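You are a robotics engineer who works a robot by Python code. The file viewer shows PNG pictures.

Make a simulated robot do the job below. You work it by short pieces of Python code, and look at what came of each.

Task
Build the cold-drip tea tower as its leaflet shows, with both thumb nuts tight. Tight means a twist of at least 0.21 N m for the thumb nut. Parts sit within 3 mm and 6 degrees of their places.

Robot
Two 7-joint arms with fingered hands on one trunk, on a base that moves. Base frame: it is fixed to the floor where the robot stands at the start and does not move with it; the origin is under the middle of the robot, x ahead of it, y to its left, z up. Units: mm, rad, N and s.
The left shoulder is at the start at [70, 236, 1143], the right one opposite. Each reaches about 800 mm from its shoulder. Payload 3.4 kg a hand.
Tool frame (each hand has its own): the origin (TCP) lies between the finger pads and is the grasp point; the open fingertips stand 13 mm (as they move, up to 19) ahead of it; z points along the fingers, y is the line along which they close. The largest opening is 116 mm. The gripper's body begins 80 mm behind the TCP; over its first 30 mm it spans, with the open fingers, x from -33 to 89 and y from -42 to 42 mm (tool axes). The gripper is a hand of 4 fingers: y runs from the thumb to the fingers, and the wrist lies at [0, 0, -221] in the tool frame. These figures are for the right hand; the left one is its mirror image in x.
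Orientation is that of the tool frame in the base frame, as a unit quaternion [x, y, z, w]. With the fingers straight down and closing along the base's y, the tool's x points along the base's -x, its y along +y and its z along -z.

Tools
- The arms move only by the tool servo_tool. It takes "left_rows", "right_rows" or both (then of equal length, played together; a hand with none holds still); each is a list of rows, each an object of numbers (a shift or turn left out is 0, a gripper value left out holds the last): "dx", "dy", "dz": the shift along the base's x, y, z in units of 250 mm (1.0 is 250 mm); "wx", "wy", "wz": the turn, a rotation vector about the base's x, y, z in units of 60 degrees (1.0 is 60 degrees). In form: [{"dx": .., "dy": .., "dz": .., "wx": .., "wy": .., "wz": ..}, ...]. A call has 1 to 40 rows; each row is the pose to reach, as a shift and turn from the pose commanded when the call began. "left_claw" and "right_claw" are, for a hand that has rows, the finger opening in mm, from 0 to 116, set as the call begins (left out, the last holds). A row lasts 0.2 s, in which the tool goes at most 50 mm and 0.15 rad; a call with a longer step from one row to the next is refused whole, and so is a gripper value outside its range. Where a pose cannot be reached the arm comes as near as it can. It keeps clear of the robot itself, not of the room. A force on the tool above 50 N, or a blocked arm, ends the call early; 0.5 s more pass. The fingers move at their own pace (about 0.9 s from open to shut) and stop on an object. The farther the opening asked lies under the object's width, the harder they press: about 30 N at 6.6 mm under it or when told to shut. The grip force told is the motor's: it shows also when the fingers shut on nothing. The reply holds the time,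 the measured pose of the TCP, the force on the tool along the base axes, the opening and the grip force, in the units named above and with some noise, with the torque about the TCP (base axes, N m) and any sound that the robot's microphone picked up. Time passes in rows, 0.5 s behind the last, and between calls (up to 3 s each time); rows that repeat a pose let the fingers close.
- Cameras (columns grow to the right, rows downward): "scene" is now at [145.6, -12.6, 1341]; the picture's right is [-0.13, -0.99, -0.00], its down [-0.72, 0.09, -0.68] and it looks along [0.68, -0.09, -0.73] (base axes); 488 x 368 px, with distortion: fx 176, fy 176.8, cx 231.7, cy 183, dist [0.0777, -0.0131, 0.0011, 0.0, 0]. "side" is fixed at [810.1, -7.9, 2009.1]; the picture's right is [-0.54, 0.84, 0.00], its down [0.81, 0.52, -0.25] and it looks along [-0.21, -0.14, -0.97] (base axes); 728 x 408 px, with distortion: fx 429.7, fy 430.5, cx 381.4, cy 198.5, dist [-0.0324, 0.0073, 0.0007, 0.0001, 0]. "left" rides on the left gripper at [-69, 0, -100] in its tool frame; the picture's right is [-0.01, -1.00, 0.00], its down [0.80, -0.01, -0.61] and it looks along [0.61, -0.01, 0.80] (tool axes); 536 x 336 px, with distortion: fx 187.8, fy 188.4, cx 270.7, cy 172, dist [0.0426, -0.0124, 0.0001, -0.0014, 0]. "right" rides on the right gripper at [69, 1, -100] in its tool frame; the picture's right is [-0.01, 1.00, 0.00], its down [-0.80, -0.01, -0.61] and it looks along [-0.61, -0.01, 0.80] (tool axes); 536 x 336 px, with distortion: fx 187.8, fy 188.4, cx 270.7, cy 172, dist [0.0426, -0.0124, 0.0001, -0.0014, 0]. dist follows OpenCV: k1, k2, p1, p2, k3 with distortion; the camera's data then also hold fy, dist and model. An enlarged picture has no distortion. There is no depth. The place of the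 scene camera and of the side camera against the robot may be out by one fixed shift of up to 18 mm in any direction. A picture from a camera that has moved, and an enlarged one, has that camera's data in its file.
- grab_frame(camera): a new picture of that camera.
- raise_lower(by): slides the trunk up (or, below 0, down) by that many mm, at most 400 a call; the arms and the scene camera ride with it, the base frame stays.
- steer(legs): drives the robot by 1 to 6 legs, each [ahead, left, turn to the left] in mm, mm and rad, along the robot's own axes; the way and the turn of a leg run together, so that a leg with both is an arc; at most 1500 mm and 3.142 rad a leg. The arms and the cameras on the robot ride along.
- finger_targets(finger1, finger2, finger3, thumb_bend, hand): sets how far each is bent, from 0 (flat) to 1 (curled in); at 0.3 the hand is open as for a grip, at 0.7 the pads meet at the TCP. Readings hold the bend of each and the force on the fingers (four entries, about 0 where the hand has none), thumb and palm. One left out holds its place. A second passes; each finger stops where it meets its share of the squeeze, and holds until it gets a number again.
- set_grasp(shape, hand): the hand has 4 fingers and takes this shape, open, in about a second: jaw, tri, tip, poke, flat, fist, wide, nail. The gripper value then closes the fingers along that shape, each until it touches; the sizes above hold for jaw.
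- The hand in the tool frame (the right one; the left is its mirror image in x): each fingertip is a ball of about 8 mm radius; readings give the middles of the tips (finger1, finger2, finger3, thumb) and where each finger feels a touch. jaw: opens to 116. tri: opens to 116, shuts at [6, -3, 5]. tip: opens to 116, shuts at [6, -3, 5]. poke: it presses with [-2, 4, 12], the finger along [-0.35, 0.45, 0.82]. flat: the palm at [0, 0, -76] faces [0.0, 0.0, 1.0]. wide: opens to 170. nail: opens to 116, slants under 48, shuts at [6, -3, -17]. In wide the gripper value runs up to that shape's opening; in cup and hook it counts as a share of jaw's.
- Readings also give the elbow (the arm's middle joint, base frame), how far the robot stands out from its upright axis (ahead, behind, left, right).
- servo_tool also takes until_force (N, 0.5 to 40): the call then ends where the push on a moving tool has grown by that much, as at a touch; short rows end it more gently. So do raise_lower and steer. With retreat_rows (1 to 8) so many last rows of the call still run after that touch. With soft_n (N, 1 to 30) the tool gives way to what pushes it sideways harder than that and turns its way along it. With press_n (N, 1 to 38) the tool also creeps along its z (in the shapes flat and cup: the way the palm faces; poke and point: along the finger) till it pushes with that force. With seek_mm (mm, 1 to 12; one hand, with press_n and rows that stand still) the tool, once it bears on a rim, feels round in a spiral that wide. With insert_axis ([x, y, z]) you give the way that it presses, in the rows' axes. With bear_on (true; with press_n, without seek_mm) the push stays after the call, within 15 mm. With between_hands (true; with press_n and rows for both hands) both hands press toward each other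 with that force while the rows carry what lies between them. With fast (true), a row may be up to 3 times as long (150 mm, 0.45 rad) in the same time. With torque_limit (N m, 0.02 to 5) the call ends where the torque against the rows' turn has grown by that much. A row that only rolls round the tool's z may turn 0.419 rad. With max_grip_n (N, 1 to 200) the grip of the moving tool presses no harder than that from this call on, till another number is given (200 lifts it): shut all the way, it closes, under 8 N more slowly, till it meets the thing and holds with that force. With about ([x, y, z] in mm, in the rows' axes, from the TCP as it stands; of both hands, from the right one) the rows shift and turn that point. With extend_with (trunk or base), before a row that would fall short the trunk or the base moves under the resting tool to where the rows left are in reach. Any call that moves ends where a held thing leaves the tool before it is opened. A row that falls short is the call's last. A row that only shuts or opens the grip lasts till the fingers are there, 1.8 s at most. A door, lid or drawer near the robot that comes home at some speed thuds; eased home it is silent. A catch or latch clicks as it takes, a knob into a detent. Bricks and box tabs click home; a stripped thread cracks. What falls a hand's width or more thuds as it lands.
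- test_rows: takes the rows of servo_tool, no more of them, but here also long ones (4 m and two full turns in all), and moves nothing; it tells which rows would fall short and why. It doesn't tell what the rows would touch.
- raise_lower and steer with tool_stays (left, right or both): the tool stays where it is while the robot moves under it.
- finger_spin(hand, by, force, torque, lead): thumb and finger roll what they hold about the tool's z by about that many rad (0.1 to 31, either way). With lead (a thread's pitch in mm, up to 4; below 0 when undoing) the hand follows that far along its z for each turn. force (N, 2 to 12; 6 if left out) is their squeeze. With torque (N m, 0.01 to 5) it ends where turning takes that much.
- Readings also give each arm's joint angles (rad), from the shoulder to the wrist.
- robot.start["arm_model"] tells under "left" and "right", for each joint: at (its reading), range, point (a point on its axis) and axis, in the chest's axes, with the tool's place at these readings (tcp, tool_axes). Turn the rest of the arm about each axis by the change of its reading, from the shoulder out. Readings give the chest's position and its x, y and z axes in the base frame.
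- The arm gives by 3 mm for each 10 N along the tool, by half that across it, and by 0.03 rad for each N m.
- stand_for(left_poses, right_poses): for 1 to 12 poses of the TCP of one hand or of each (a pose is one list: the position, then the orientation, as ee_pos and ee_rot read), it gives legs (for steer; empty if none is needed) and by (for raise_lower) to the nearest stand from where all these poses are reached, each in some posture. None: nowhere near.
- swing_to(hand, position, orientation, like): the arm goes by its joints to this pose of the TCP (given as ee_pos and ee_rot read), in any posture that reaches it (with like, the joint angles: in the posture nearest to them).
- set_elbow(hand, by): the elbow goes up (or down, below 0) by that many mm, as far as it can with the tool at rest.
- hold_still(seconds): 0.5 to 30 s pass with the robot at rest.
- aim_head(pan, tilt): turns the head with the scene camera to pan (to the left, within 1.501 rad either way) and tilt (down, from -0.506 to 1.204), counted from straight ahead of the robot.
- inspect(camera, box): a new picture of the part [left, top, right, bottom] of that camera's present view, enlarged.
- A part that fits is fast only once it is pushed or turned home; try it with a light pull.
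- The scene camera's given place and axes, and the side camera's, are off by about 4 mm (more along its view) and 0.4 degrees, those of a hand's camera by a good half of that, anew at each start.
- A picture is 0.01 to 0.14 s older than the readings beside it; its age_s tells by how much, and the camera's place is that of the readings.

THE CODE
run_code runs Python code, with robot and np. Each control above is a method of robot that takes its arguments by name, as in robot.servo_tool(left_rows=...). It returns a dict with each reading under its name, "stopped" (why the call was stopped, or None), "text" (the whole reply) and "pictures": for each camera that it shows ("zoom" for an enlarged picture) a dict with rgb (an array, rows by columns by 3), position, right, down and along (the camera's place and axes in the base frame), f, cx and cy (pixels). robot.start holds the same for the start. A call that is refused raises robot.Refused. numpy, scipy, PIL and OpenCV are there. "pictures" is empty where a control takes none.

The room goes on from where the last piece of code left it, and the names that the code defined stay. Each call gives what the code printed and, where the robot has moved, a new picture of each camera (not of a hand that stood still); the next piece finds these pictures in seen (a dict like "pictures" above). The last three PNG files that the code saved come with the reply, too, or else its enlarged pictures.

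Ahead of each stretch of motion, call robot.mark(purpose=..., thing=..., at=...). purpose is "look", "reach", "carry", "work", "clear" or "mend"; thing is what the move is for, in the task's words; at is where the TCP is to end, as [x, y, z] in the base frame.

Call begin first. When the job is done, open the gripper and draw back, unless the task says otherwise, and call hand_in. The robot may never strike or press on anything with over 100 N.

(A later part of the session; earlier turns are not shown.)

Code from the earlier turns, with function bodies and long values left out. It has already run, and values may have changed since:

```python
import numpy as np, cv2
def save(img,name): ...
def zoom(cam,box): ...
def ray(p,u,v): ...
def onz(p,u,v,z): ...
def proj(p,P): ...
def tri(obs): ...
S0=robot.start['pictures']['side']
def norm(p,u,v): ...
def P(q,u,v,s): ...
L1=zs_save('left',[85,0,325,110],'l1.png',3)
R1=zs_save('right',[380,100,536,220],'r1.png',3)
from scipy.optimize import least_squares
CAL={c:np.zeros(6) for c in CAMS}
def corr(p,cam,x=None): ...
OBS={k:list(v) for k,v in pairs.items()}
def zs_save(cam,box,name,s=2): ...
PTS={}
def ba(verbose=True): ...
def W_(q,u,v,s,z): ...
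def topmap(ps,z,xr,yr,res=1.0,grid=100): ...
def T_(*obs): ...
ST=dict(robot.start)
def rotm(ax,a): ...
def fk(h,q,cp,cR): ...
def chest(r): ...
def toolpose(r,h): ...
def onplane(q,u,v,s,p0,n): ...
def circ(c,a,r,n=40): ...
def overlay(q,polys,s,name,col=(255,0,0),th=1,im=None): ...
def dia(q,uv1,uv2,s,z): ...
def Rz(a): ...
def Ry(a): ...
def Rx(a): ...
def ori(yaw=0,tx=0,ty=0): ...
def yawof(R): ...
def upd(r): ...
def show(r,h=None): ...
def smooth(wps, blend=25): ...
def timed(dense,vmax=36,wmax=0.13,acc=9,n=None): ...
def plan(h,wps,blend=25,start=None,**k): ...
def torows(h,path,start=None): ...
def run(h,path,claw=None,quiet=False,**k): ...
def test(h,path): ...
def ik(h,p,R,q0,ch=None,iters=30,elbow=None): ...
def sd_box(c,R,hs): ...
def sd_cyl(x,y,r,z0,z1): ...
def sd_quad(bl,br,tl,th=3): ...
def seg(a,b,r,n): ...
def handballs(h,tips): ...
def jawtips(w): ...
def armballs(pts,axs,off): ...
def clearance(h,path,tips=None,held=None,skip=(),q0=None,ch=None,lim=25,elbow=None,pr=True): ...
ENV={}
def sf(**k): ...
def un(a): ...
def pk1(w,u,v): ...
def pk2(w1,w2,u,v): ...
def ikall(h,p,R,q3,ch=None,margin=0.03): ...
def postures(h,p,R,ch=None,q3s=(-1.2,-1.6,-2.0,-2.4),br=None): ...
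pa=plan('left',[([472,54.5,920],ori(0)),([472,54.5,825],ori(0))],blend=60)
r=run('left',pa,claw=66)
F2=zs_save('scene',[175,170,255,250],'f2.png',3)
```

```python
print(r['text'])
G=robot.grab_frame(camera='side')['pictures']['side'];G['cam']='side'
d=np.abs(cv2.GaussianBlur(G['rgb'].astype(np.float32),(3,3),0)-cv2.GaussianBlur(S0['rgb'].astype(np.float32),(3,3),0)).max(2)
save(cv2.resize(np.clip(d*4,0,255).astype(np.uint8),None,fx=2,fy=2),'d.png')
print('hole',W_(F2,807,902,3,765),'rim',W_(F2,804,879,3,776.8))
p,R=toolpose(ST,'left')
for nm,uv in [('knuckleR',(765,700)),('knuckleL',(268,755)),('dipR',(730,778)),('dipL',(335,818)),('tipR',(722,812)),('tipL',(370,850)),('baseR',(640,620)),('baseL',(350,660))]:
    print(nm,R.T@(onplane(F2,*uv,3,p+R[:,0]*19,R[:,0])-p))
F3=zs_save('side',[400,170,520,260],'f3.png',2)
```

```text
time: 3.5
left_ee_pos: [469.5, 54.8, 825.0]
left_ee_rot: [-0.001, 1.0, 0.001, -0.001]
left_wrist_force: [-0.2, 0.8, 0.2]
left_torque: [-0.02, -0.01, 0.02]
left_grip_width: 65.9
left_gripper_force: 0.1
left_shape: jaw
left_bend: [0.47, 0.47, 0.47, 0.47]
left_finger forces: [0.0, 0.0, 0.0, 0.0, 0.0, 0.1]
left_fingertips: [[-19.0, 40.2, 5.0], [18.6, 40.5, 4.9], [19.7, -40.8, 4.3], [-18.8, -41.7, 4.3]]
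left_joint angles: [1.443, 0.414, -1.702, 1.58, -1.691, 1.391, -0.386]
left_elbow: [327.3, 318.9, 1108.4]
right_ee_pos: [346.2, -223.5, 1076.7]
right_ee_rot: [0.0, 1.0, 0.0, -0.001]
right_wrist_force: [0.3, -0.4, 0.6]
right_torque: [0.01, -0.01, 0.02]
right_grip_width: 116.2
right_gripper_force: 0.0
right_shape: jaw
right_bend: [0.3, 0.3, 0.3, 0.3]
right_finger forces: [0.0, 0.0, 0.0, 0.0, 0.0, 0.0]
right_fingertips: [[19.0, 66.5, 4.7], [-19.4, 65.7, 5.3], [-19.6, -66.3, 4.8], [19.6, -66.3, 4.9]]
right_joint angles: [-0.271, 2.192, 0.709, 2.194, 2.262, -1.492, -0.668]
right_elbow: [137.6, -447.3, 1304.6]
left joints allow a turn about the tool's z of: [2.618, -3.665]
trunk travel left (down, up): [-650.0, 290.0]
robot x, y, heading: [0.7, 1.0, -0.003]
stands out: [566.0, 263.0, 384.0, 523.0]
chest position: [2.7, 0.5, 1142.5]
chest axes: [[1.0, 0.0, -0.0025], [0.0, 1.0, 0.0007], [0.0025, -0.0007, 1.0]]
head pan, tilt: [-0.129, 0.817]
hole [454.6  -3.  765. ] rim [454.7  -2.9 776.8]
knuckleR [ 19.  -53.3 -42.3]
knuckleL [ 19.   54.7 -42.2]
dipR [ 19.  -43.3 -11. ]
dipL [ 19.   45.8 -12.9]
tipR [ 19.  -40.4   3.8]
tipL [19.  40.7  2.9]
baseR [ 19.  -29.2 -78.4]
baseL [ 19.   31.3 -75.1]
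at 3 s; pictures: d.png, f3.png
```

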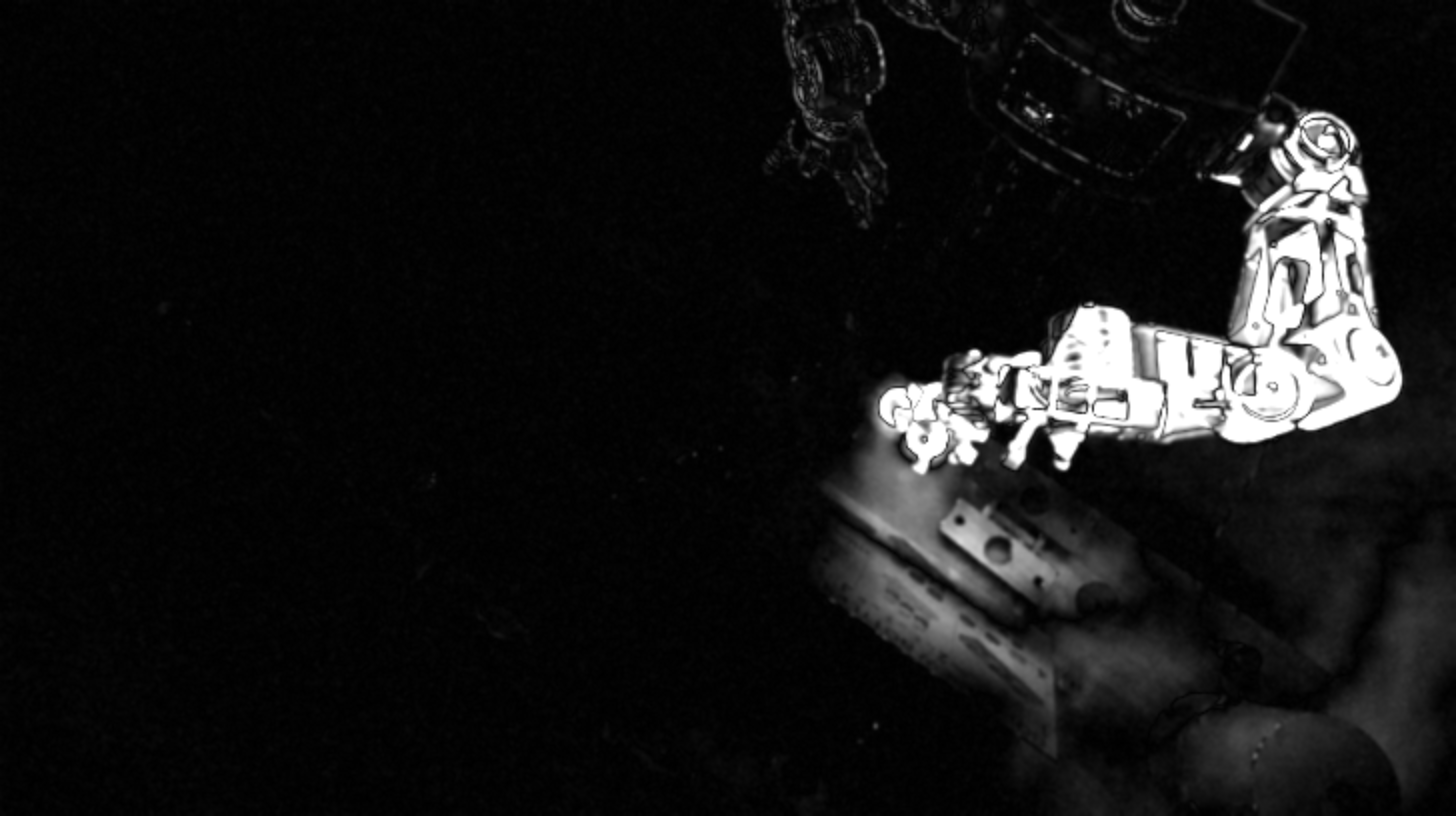

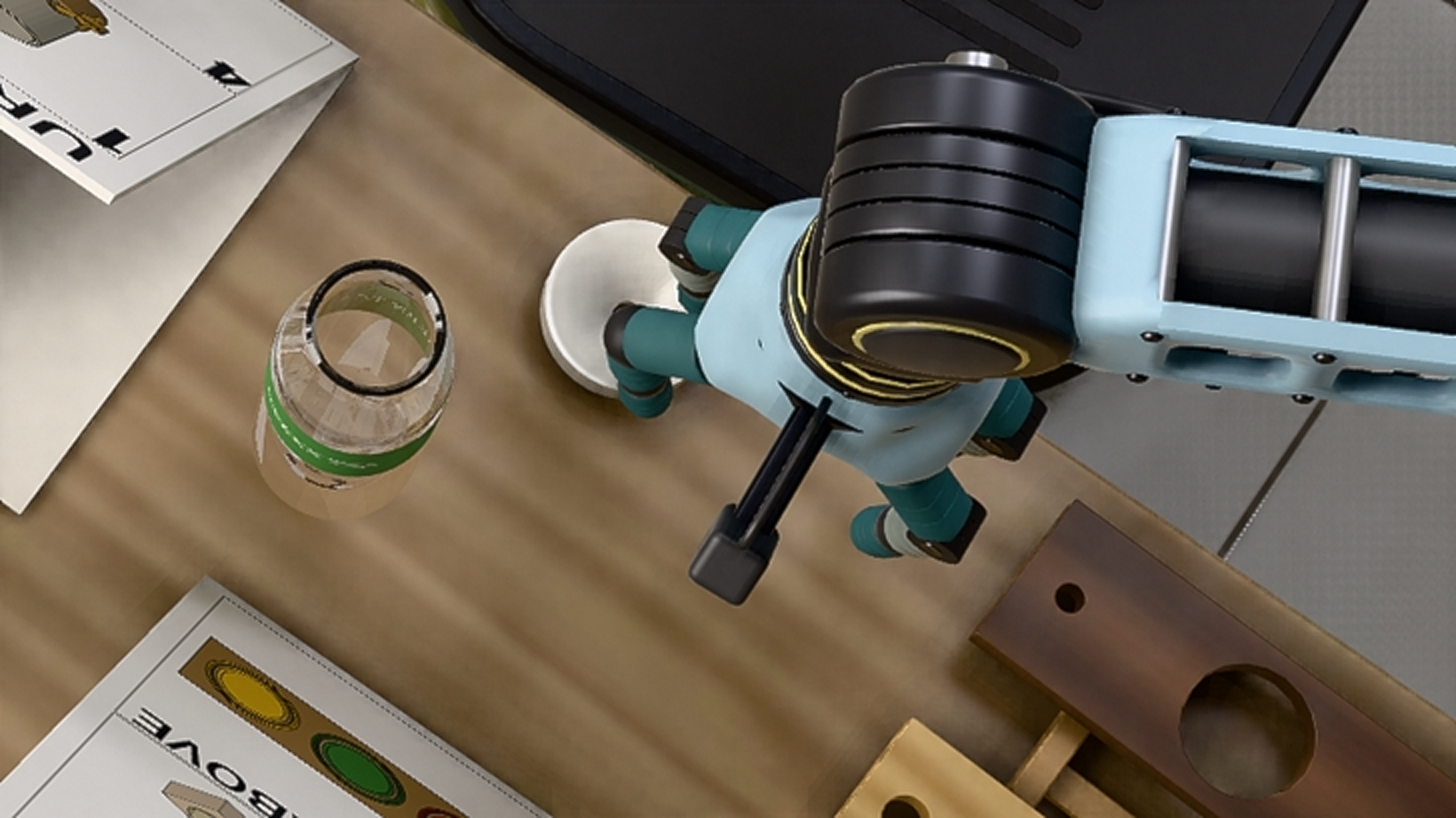

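```python
lib3=r'''
from scipy.ndimage import map_coordinates
def edges(q,Pts,win=4,sign=0,ch=None,sig=0.8,minG=4):
    c=corr(q,q['cam']);uv=proj(c,Pts);t=np.gradient(uv,axis=0);n=np.stack([t[:,1],-t[:,0]],1);n/=np.linalg.norm(n,axis=1)[:,None]+1e-9
    cen=uv.mean(0);
    im=cv2.GaussianBlur(q['rgb'].astype(np.float32),(0,0),sig);s=np.arange(-win,win+0.01,0.25);out=[];H,W=im.shape[:2]
    for i in range(len(uv)):
        xy=uv[i]+np.outer(s,n[i])
        if xy.min()<1 or xy[:,0].max()>W-2 or xy[:,1].max()>H-2: continue
        pr=np.stack([map_coordinates(im[...,k],[xy[:,1],xy[:,0]],order=3,prefilter=False) for k in range(3)],1)
        g=np.gradient(pr,0.25,axis=0)
        g=np.linalg.norm(g,axis=1) if sign==0 else sign*(g@(np.ones(3)/1.7 if ch is None else np.array(ch)))
        j=int(np.argmax(g))
        if j in(0,len(s)-1) or g[j]<minG: continue
        dj=0.5*(g[j-1]-g[j+1])/(g[j-1]-2*g[j]+g[j+1]-1e-9)
        out.append(uv[i]+n[i]*(s[j]+0.25*dj))
    return np.array(out)
def hc(x,y,z,r,a0=0,a1=360,n=72,R=None):
    t=np.radians(np.linspace(a0,a1,n));d=np.stack([r*np.cos(t),r*np.sin(t),0*t],1)
    return np.array([x,y,z])+(d if R is None else d@R.T)
def fitc(views,x0,free='xyzr',win=4,its=2,sign=0,ch=None,pr=True,R=None,minG=4):
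    # views: list of (pic,[arcs]) ; horizontal circle
    x=np.array(x0,float);idx=['xyzr'.index(c) for c in free];Rm=np.eye(3) if R is None else R
    for it in range(its):
        data=[]
        for v in views:
            q=v[0];arcs=v[1] if len(v)>1 and v[1] else [(0,360)];w=v[2] if len(v)>2 else win
            E=[edges(q,hc(*x,a,b,max(4,int((b-a)/4)),R),w if it==0 else max(2,w/2),sign,ch,minG=minG) for a,b in arcs];E=np.vstack([e for e in E if len(e)])
            c=corr(q,q['cam']);rs=[ray(c,*e) for e in E];data.append((rs[0][0],np.array([d for o,d in rs])))
        def f(y):
            xx=x.copy();xx[idx]=y;r=[]
            for o,D in data:
                o2=Rm.T@(o-xx[:3]);D2=D@Rm;Pp=o2+D2*(-o2[2]/D2[:,2])[:,None];r.append(np.hypot(Pp[:,0],Pp[:,1])-xx[3])
            return np.concatenate(r)
        s=least_squares(f,x[idx],loss='cauchy',f_scale=0.25);x[idx]=s.x
    if pr: print('circle',np.round(x,2).tolist(),'med res %.2f'%np.median(np.abs(s.fun)),'n',len(s.fun))
    return x
def lines(c,uvs): pass
'''
open('lib3.py','w').write(lib3);exec(lib3)
def handballs(h,tips):
    m=1 if h=='right' else -1;B={}
    B['palm']=[[x,y,z,10] for x in(-23,0,23) for y in(-32,-16,0,16,32) for z in(-88,-100,-113)]
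    B['neck']=seg([0,0,-130],[0,0,-185],32,5)
    B['cam']=[[m*x,y,z,8] for x in(66,73,81) for y in(-4,4) for z in(-95,-104,-115)]+seg([m*33,0,-125],[m*65,0,-118],8,4)
    B['stub']=seg([-m*45,0,-96],[-m*53,0,-130],9,4)
    f=[]
    for t in tips:
        t=np.array(t,float);sg=np.sign(t[1]);x=np.sign(t[0])*19;b=np.array([x,sg*30,-78]);ay=abs(t[1])
        k=np.array([x,sg*np.interp(ay,[8,41,66,95],[40,54,60,68]),np.interp(ay,[8,41,66],[-36,-42,-46])])
        f+=seg(b,k,10.5,5)+seg(k,(k+t)/2,9.5,3)+seg((k+t)/2,t,8.3,4)
    B['fingers']=f
    return {k:np.array(v,float) for k,v in B.items()}
def jawtips(w): y=w/2+8;return [[19,y,5],[-19,y,5],[-19,-y,5],[19,-y,5]]
F4=zs_save('left',[290,100,390,185],'f4.png',3)
a=fitc([(F2,[(120,240)]),(F2,[(-80,10)]),(F3,[(-170,0)])],[454.7,-2.9,776.8,30.4],'xyr')
im=overlay(F4,[hc(*a),hc(a[0],a[1],768,a[3]),hc(a[0],a[1],763,a[3])],3,'f4.png')
im=overlay(F2,[hc(*a),hc(a[0],a[1],768,a[3]),hc(a[0],a[1],763,a[3])],3,None);save(cv2.resize(im[720:1060,620:1000],None,fx=3,fy=3),'f2.png')
F5=zs_save('left',[0,0,170,160],'f5.png',3)
```

```text
circle [455.63, -3.04, 776.8, 29.15] med res 0.08 n 83
at 3 s; pictures: f4.png, f2.png, f5.png
```

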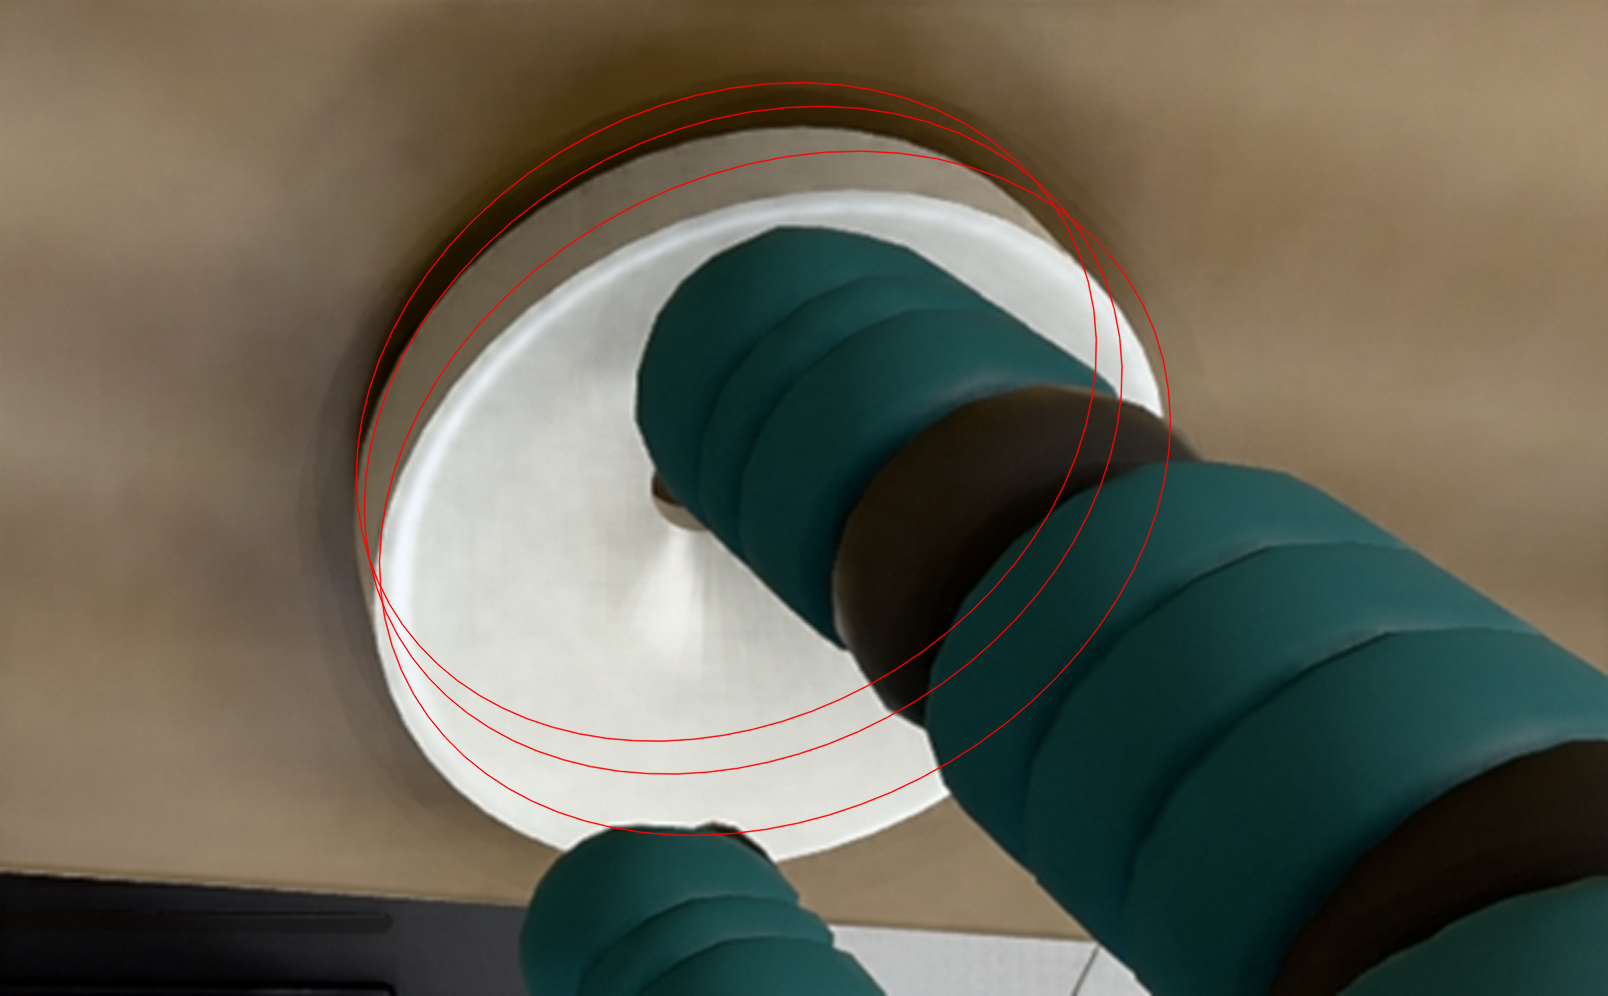

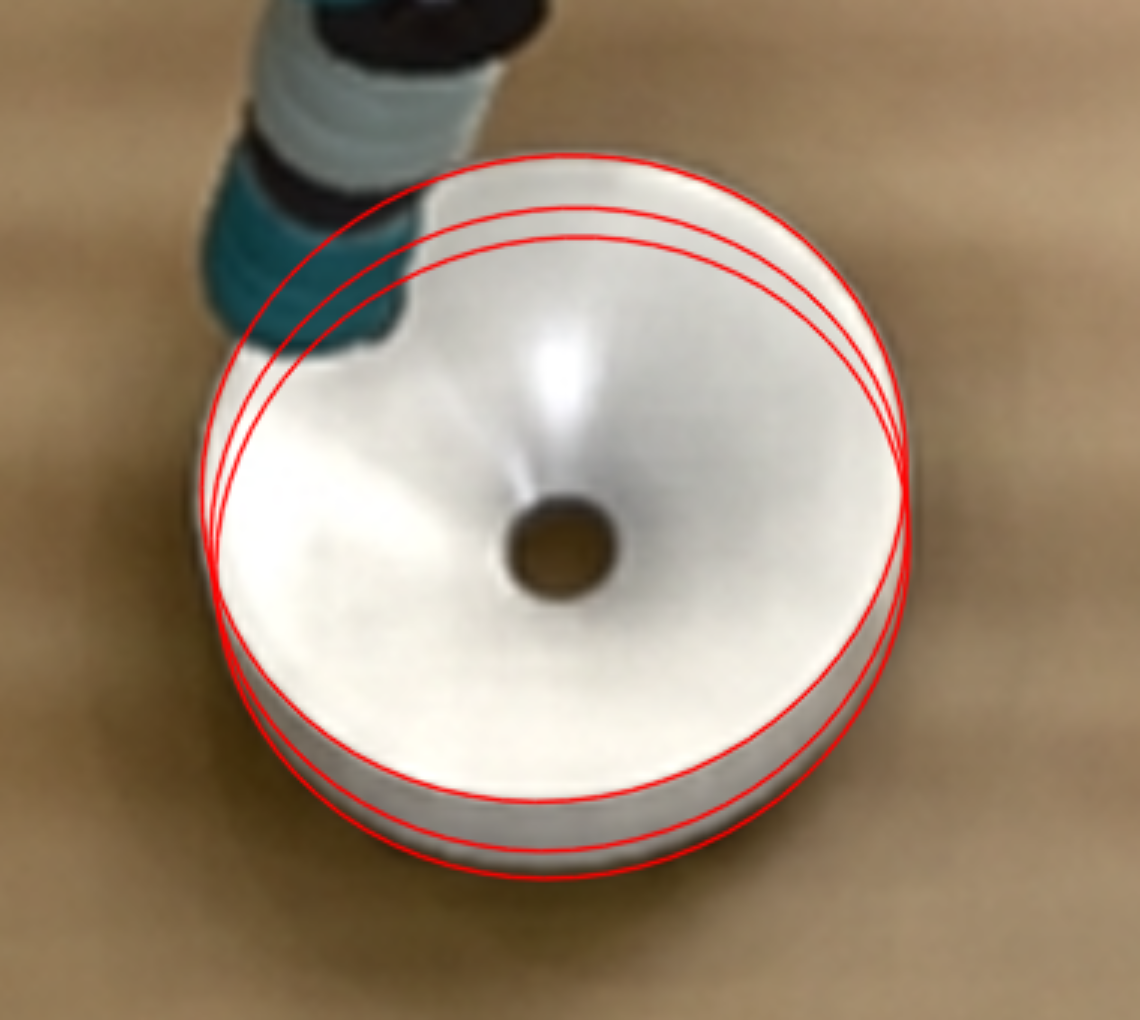

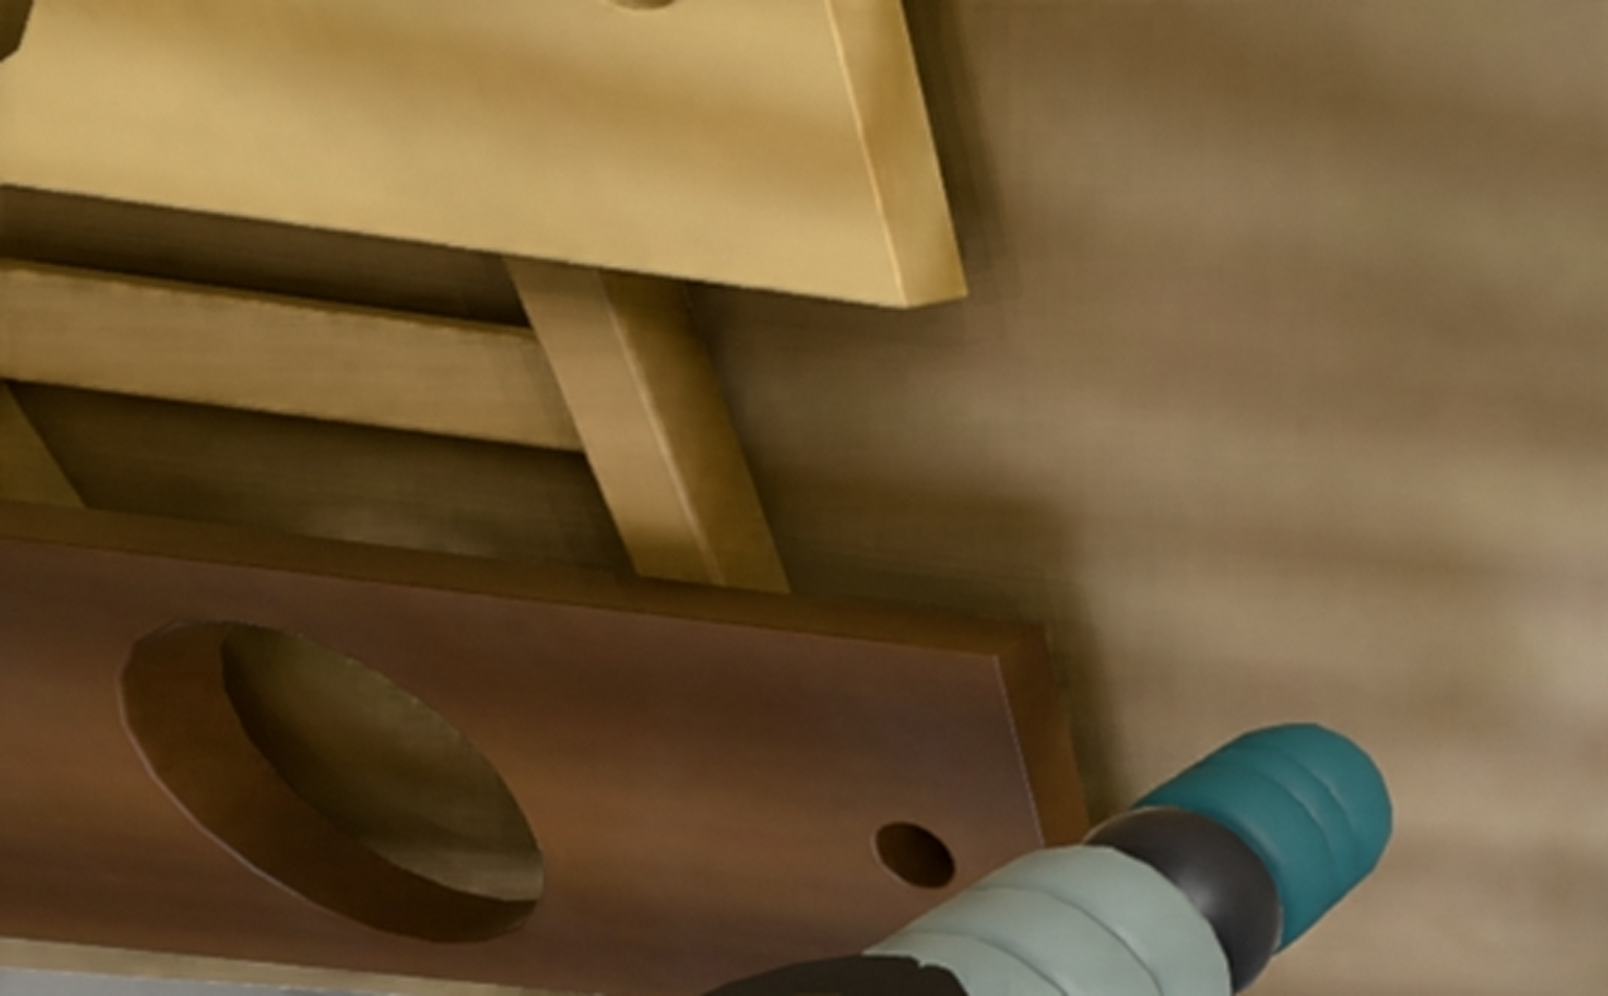

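```python
def cobs(q,x):
    uv=proj(corr(q,q['cam']),np.array(x[:3]));return (q,float(uv[0]),float(uv[1]))
def ptsfit(q,uvs,s,z,r=None):
    Pp=np.array([W_(q,u,v,s,z) for u,v in uvs])
    f=lambda x:np.hypot(Pp[:,0]-x[0],Pp[:,1]-x[1])-(x[2] if r is None else r)
    s_=least_squares(f,[*Pp.mean(0)[:2],20]);print('ptsfit',s_.x.round(2).tolist(),np.abs(s_.fun).max().round(2));return np.array([s_.x[0],s_.x[1],z,s_.x[2] if r is None else r])
a4=ptsfit(F4,[(374,620),(415,445),(560,290),(850,190),(1040,235),(1160,400),(900,822),(480,810)],3,776.8)
a4=fitc([(F4,[(-50,250)])],a4,'xyr',win=3)
a2=fitc([(F2,[(200,420)]),(F2,[(100,200)])],[455.6,-3,776.8,29.15],'xyr',win=2)
a3=fitc([(F3,[(-200,-20)])],[455.6,-3,776.8,29.15],'xyr',win=3)
OBS['funnel2']=[cobs(F4,a4),cobs(F2,a2),cobs(F3,a3)]
OBS['dark holeR']+=[P(F5,914,855,3),P(F3,1070,598,2),P(F2,123,903,3)]
OBS['light c3']=[P(L1,1131,317,3),P(R1,541,445,3),P(F5,905,307,3)]
OBS['dark c3']=[P(L1,1121,459,3),P(R1,614,341,3),P(F5,998,657,3)]
OBS['dark c3b']=[P(R1,588,322,3),P(F5,1045,623,3)]
ba(False)
for n in ['funnel2','dark holeR','dark holeL','light c3','dark c3','dark c3b','postR top','postL top','urn foot']: print(n,PTS[n],T_(*OBS[n])[1])
```

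```text
ptsfit [452.31, -3.52, 29.66] 0.23
circle [452.43, -3.47, 776.8, 29.6] med res 0.02 n 61
circle [455.67, -2.93, 776.8, 29.16] med res 0.03 n 73
circle [454.35, -3.28, 776.8, 28.98] med res 0.03 n 40
side [-7.   7.8 -1.2] [-0.05, 0.12, 0.21]
scene [-6.2 -8.4  1. ] [0.21, -0.33, -0.08]
left [ 1.1 -0.1  3. ] [-0.05, 0.09, -0.22]
right [ 1.   0.6 -0.9] [-0.05, -0.03, 0.22]
funnel2 [454.3  -2.4 780.2] [0.2, 0.0, 0.2]
dark holeR [464.6 162.1 786.2] [0.5, 0.2, 0.4, 0.3, 0.1, 0.3, 0.1]
dark holeL [479.5 296.9 786.5] [0.3, 0.1, 0.3, 0.1]
light c3 [524.2 138.  786.3] [0.2, 0.3, 0.4]
dark c3 [490.4 142.  786.4] [0.4, 0.2, 0.3]
dark c3b [490.4 142.1 775. ] [0.2, 0.2]
postR top [ 919.4 -172.8 1041.7] [0.4, 0.4]
postL top [ 926.1  -38.1 1042.6] [0.4, 0.4]
urn foot [ 616.1 -135.1  767.2] [0.4, 0.4]
at 3 s; pictures: none, as the robot has not moved
```

```python
TZ=764.5
ENV['funnel']=sd_cyl(454.3,-2.4,29.2,TZ,780)
robot.mark(purpose='reach',thing='white funnel',at=[454.3,-2.4,780])
pa=plan('left',[([454.3,-2.4,815],ori(0)),([454.3,-2.4,795],ori(0))],blend=15,vmax=25,acc=7)
clearance('left',pa)
r=run('left',pa)
F6=zs_save('left',[200,70,340,210],'f6.png',3)
a=fitc([(F6,[(-25,25),(155,205)])],[454.3,-2.4,780.2,29.1],'xy',win=10)
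overlay(F6,[hc(*a)],3,'f6.png');
```

```text
rows 7 ik err 0.0 q end [1.38, 0.22, -1.73, 1.45, -1.73, 1.35, -0.31] elbow [ 337.1  270.1 1087.1]
   [(9.9, 'fingers', 'funnel', 6), (18.7, 'fingers', 'table', 6), (19.0, 'cam', 'gbottle', 6)]
t 5.4 stopped: None
left [455.8  -1.5 794.9] yaw 0.1 zaxis [-0.002, 0.002, -1.0] F [-0.4, 0.1, 0.1] T [-0.01, 0.03, 0.03] w 65.9 gf 0.0 jaw
   tips [[-19.0, 40.2, 5.0], [18.6, 40.5, 4.9], [19.7, -40.8, 4.3], [-18.8, -41.7, 4.3]] ff [0.1, 0.0, 0.1, 0.0, 0.0, 0.0] bend [0.47, 0.47, 0.47, 0.47]
   q [1.384, 0.234, -1.728, 1.466, -1.735, 1.356, -0.305] elbow [338.3, 271.2, 1085.1]
  > left joints allow a turn about the tool's z of: [2.618, -3.316]
  chest [2.6, 0.2, 1142.5] base [0.7, 1.0, -0.003]
circle [454.81, -2.27, 780.2, 29.1] med res 0.43 n 24
at 5 s; pictures: scene, left, side, f6.png
```

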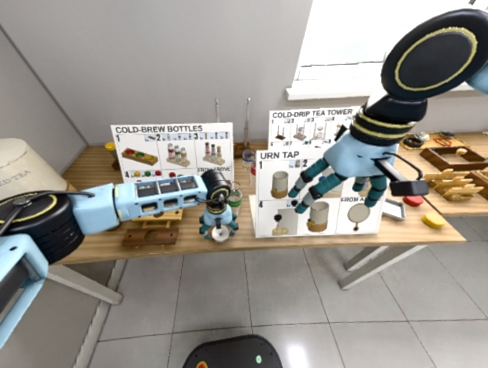

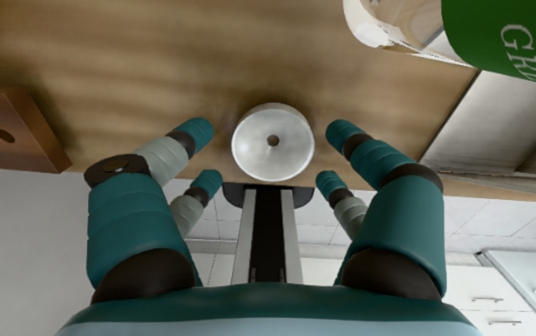

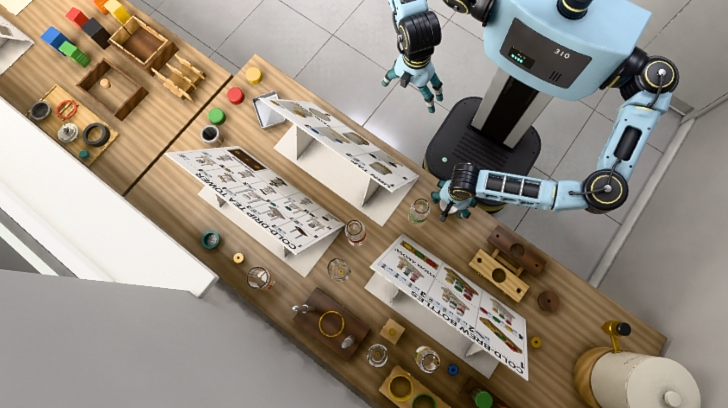

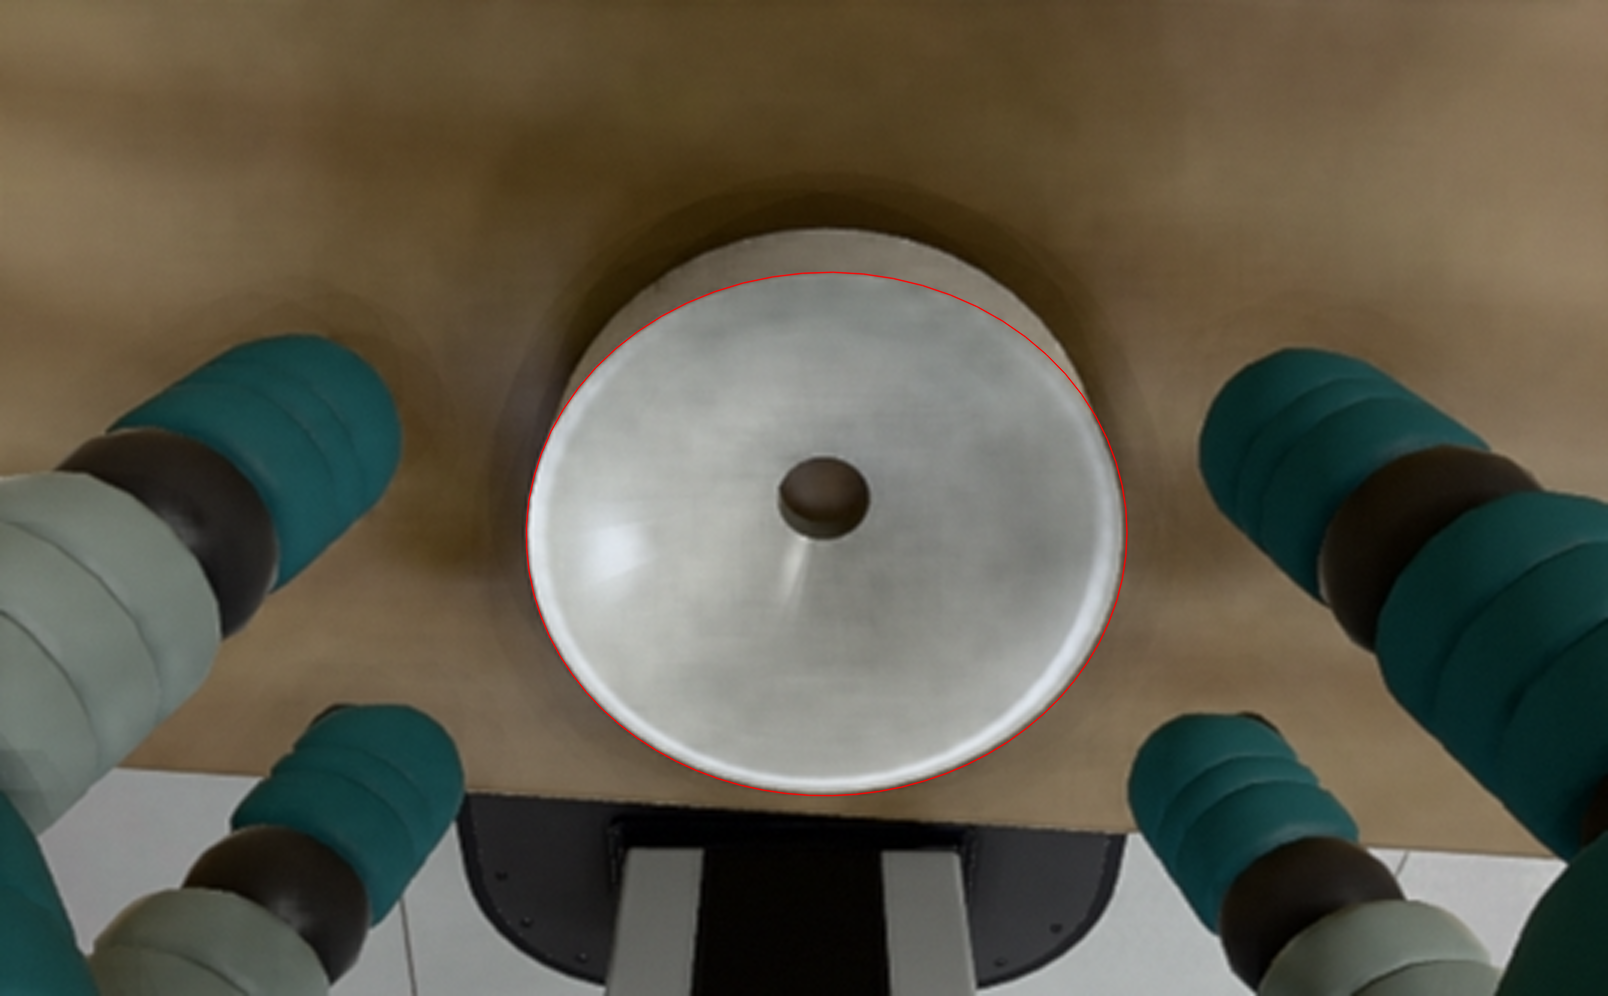

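```python
OBS['funnel2'].append(cobs(F6,fitc([(F6,)],[454.8,-2.3,780.2,29.1],'xyr',win=2)))
pa=plan('left',[([454.6,-2.3,780],ori(0))],vmax=5,acc=4)
r=run('left',pa,until_force=5)
def hold(h,n=1): return [toolpose(ST,h)]*n
def grip(h,w,f=None,n=1,**k):
    a={h+'_rows':[dict(dx=0.)]*n,h+'_claw':float(w)}
    if f is not None: a['max_grip_n']=f
    r=upd(robot.servo_tool(**a,**k));show(r,h);return r
if r['stopped'] is None: r=grip('left',0,12)
```

```text
circle [455.02, -2.13, 780.2, 28.76] med res 0.02 n 88
t 6.6 stopped: None
left [454.   -2.7 781.5] yaw -0.5 zaxis [0.006, 0.004, -1.0] F [-0.2, 0.2, 0.6] T [0.01, 0.0, -0.04] w 65.9 gf 0.1 jaw
   tips [[-19.0, 40.2, 5.0], [18.6, 40.5, 4.9], [19.7, -40.8, 4.3], [-18.8, -41.7, 4.3]] ff [0.0, 0.1, 0.1, 0.1, 0.1, 0.0] bend [0.47, 0.47, 0.47, 0.47]
   q [1.361, 0.223, -1.745, 1.45, -1.761, 1.328, -0.309] elbow [335.7, 270.0, 1083.3]
  > left joints allow a turn about the tool's z of: [2.618, -3.84]
  chest [2.7, 0.2, 1142.5] base [0.7, 1.0, -0.003]
t 8.0 stopped: None
left [455.   -2.7 780.4] yaw -0.5 zaxis [0.006, 0.004, -1.0] F [0.7, 0.0, 0.2] T [0.02, 0.0, 0.01] w 41.5 gf 12.1 jaw
   tips [[-18.5, 29.5, 5.0], [19.2, 29.5, 5.4], [19.0, -29.1, 3.9], [-19.1, -27.9, 4.4]] ff [8.7, 9.4, 8.2, 0.0, 9.3, 0.1] bend [0.56, 0.56, 0.56, 0.56]
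   q [1.36, 0.223, -1.747, 1.45, -1.763, 1.326, -0.309] elbow [335.7, 270.0, 1083.3]
  > left joints allow a turn about the tool's z of: [2.618, -3.84]
  chest [2.8, 0.2, 1142.5] base [0.7, 1.0, -0.003]
at 8 s; pictures: scene, left, side
```

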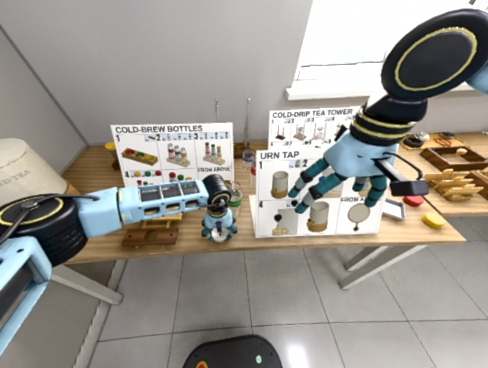

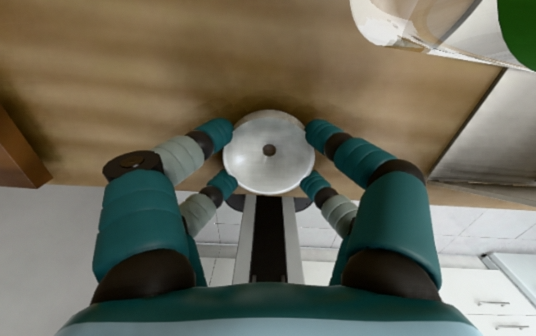

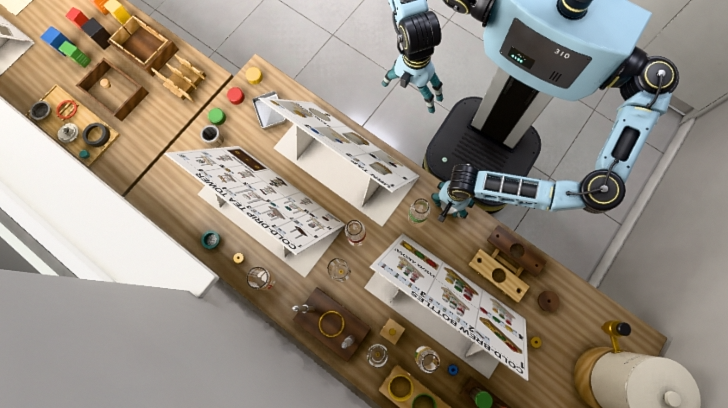

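```python
robot.mark(purpose='carry',thing='white funnel',at=[390,190,955])
del ENV['funnel']
pa=plan('left',[([452,0,850],ori(0)),([390,190,955],ori(0))],blend=45)
clearance('left',pa,held=[[0,0,8,30]])
r=run('left',pa)
def toolpic(q,h):
    # the same picture with its pose given in the tool frame (calibration applied)
    p,R=toolpose(ST,h);c=corr(q,q['cam']);t=dict(c);t['position']=R.T@(c['position']-p)
    for k in('right','down','along'): t[k]=R.T@c[k]
    t['cam']='none';return t
CAL['none']=np.zeros(6)
F7=zs_save('left',[200,85,340,215],'f7.png',3)
t=toolpic(F7,'left')
a=fitc([(t,[(-20,20),(60,120),(160,200),(240,300)])],[0,0,0,28.8],'xyz',win=6)
overlay(t,[hc(*a),hc(a[0],a[1],a[2]+12,a[3])],3,'f7.png');
```

```text
rows 12 ik err 0.0 q end [1.65, 1.01, -1.55, 2.15, -1.48, 1.63, -0.43] elbow [ 238.3  453.8 1157.3]
   [(-14.2, 'held', 'table', 0), (10.1, 'fingers', 'table', 0), (18.0, 'cam', 'gbottle', 0)]
t 11.0 stopped: None
left [390.2 190.4 956.6] yaw 0.0 zaxis [-0.002, -0.006, -1.0] F [1.0, 0.6, -0.4] T [0.01, 0.0, -0.01] w 41.3 gf 11.7 jaw
   tips [[-18.8, 28.2, 4.3], [19.3, 29.2, 4.3], [18.8, -27.7, 4.0], [-18.4, -27.5, 3.6]] ff [10.9, 11.5, 9.7, 0.0, 11.5, 0.0] bend [0.56, 0.56, 0.56, 0.56]
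   q [1.628, 1.028, -1.513, 2.164, -1.484, 1.635, -0.429] elbow [234.8, 455.1, 1152.6]
  > left joints allow a turn about the tool's z of: [2.443, -3.316]
  chest [1.2, 0.4, 1141.5] base [0.7, 1.0, -0.003]
circle [-1.89, 1.19, -0.92, 28.8] med res 0.12 n 19
at 11 s; pictures: scene, left, side, f7.png
```

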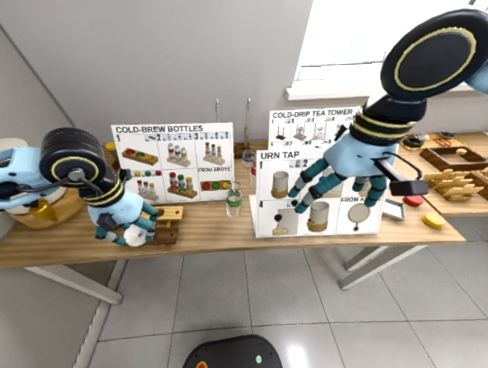

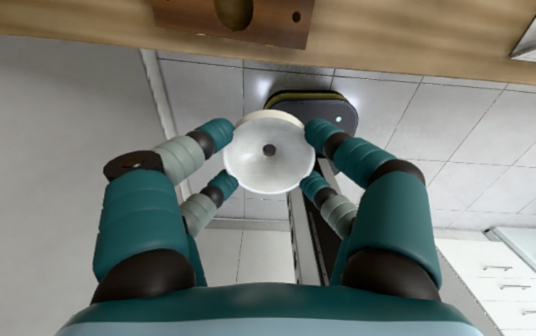

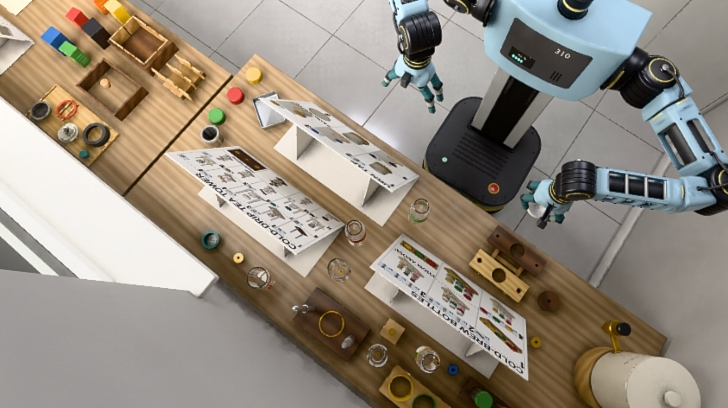

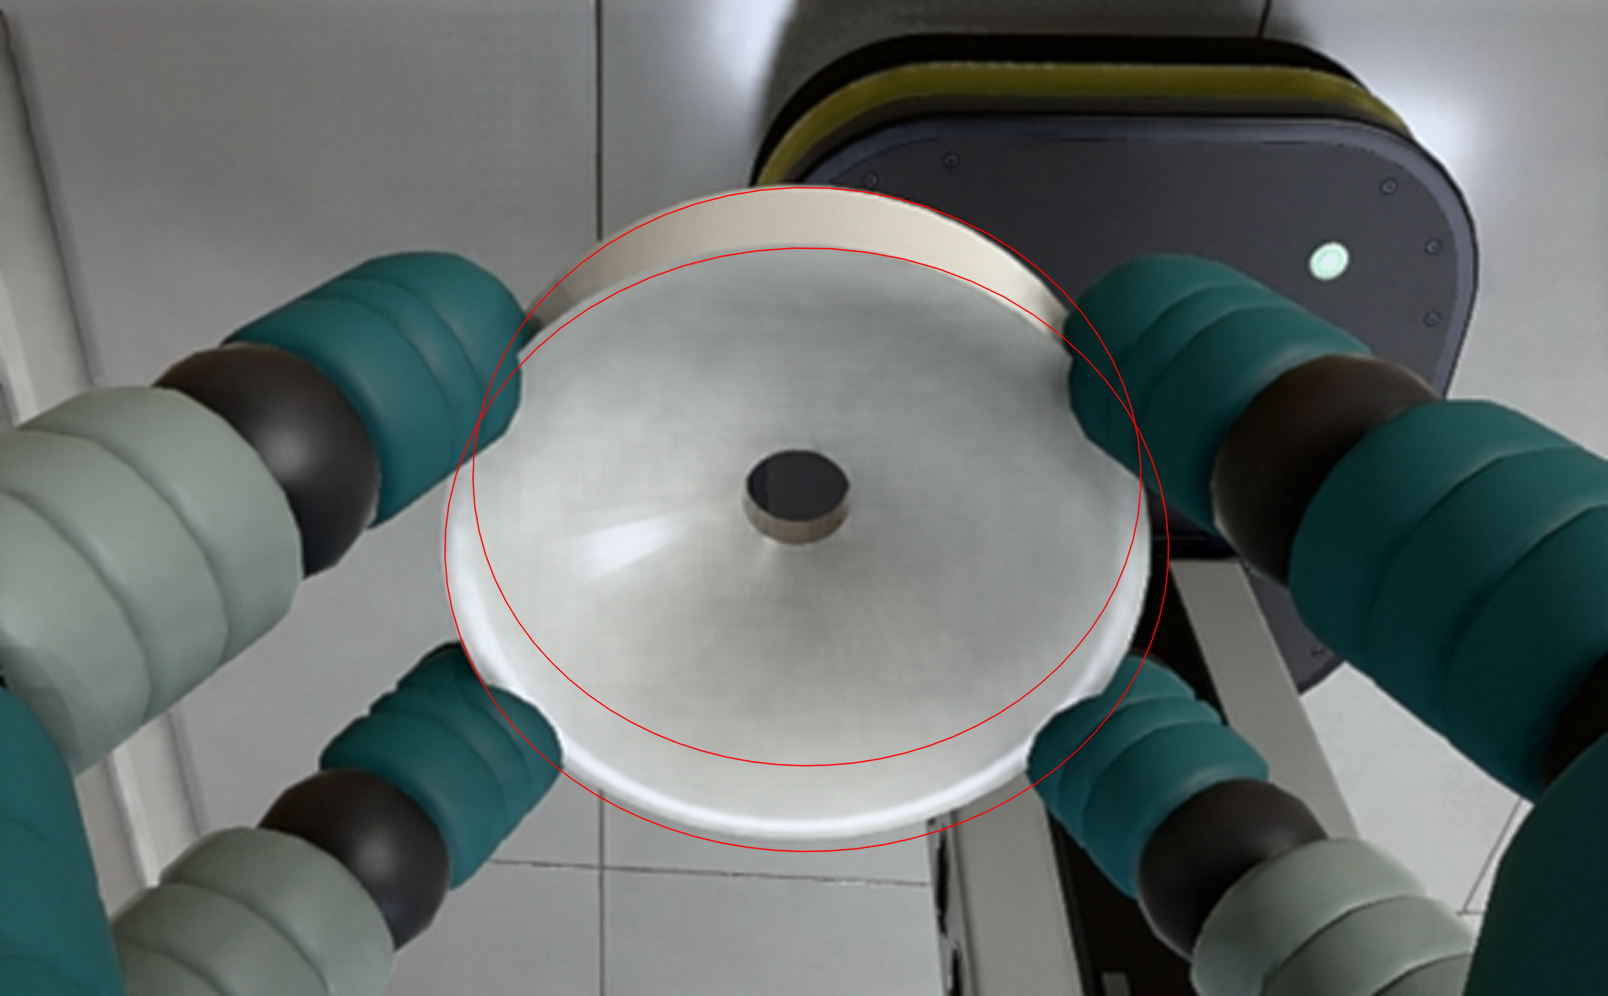

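```python
a=ptsfit(t,[(446,510),(800,246),(600,295),(1000,295),(1151,520),(800,838),(620,800),(980,797)],3,0.0)
a=fitc([(t,[(-25,25),(70,115),(150,210),(245,290)])],a,'xyr',win=2)
FUN_T=a.copy()
ch=(np.array([2.,0,1284]),np.eye(3))
tp=np.array([440,-193,1095.])
sol=[q for q in ikall('right',tp,ori(0),-1.9,ch) if q[5]<0 and q[1]<1.57];print(np.round(sol,2).tolist())
q0=np.array(ST['right_joint angles'])
for s in np.linspace(0,1,6):
    p,R,pts,_=fk('right',q0+(sol[0]-q0)*s,*ch);print(p,R[:,2].round(2).tolist(),pts[3])
robot.mark(purpose='reach',thing='orange-band glass',at=[860,-300,1095])
r=upd(robot.raise_lower(by=140));show(r)
```

```text
ptsfit [-2.14, 1.86, 28.39] 0.21
circle [-2.24, 2.06, 0.0, 28.33] med res 0.05 n 47
[[1.94, 0.89, -1.9, 1.94, 1.77, -1.46, -0.57]]
[ 343.5 -222.1 1220.4] [0.0, -0.0, -1.0] [ 136.7 -446.6 1447.1]
[ 364.2 -301.4 1216.3] [0.1, 0.18, -0.98] [  79.4 -489.2 1389.9]
[ 380.9 -309.8 1178.2] [0.12, 0.37, -0.92] [  80.5 -508.5 1315.3]
[ 403.9 -254.6 1139.9] [0.04, 0.47, -0.88] [ 134.4 -502.1 1269.2]
[ 418.8 -192.6 1112.1] [-0.05, 0.35, -0.94] [ 205.9 -473.9 1280.1]
[ 439.9 -193.  1094.9] [-0.0, -0.0, -1.0] [ 252.2 -431.3 1345.4]
t 13.4 stopped: None
left [ 390.7  189.9 1095.6] yaw 0.0 zaxis [-0.004, -0.006, -1.0] F [-0.3, -0.2, -2.0] T [0.01, 0.02, 0.0] w 41.1 gf 12.2 jaw
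   tips [[-18.8, 28.2, 4.3], [18.7, 28.5, 3.7], [18.8, -27.7, 4.0], [-19.2, -28.1, 4.1]] ff [11.3, 12.3, 10.7, 0.0, 12.7, 0.0] bend [0.56, 0.56, 0.56, 0.56]
   q [1.637, 1.028, -1.525, 2.164, -1.48, 1.63, -0.431] elbow [236.5, 454.9, 1291.9]
right [ 346.4 -221.5 1215.9] yaw 0.0 zaxis [-0.002, -0.002, -1.0] F [0.3, -0.1, -1.1] T [-0.01, 0.0, 0.02] w 116.2 gf 0.2 jaw
   tips [[19.0, 66.5, 4.7], [-19.4, 65.7, 5.3], [-19.6, -66.3, 4.8], [19.6, -66.3, 4.9]] ff [0.0, 0.0, 0.0, 0.0, 0.1, 0.0] bend [0.3, 0.3, 0.3, 0.3]
   q [-0.276, 2.19, 0.714, 2.196, 2.258, -1.491, -0.665] elbow [139.1, -449.7, 1445.9]
  chest [2.7, -0.2, 1282.1] base [0.7, 1.0, -0.003]
at 13 s; pictures: scene, right, left, side
```

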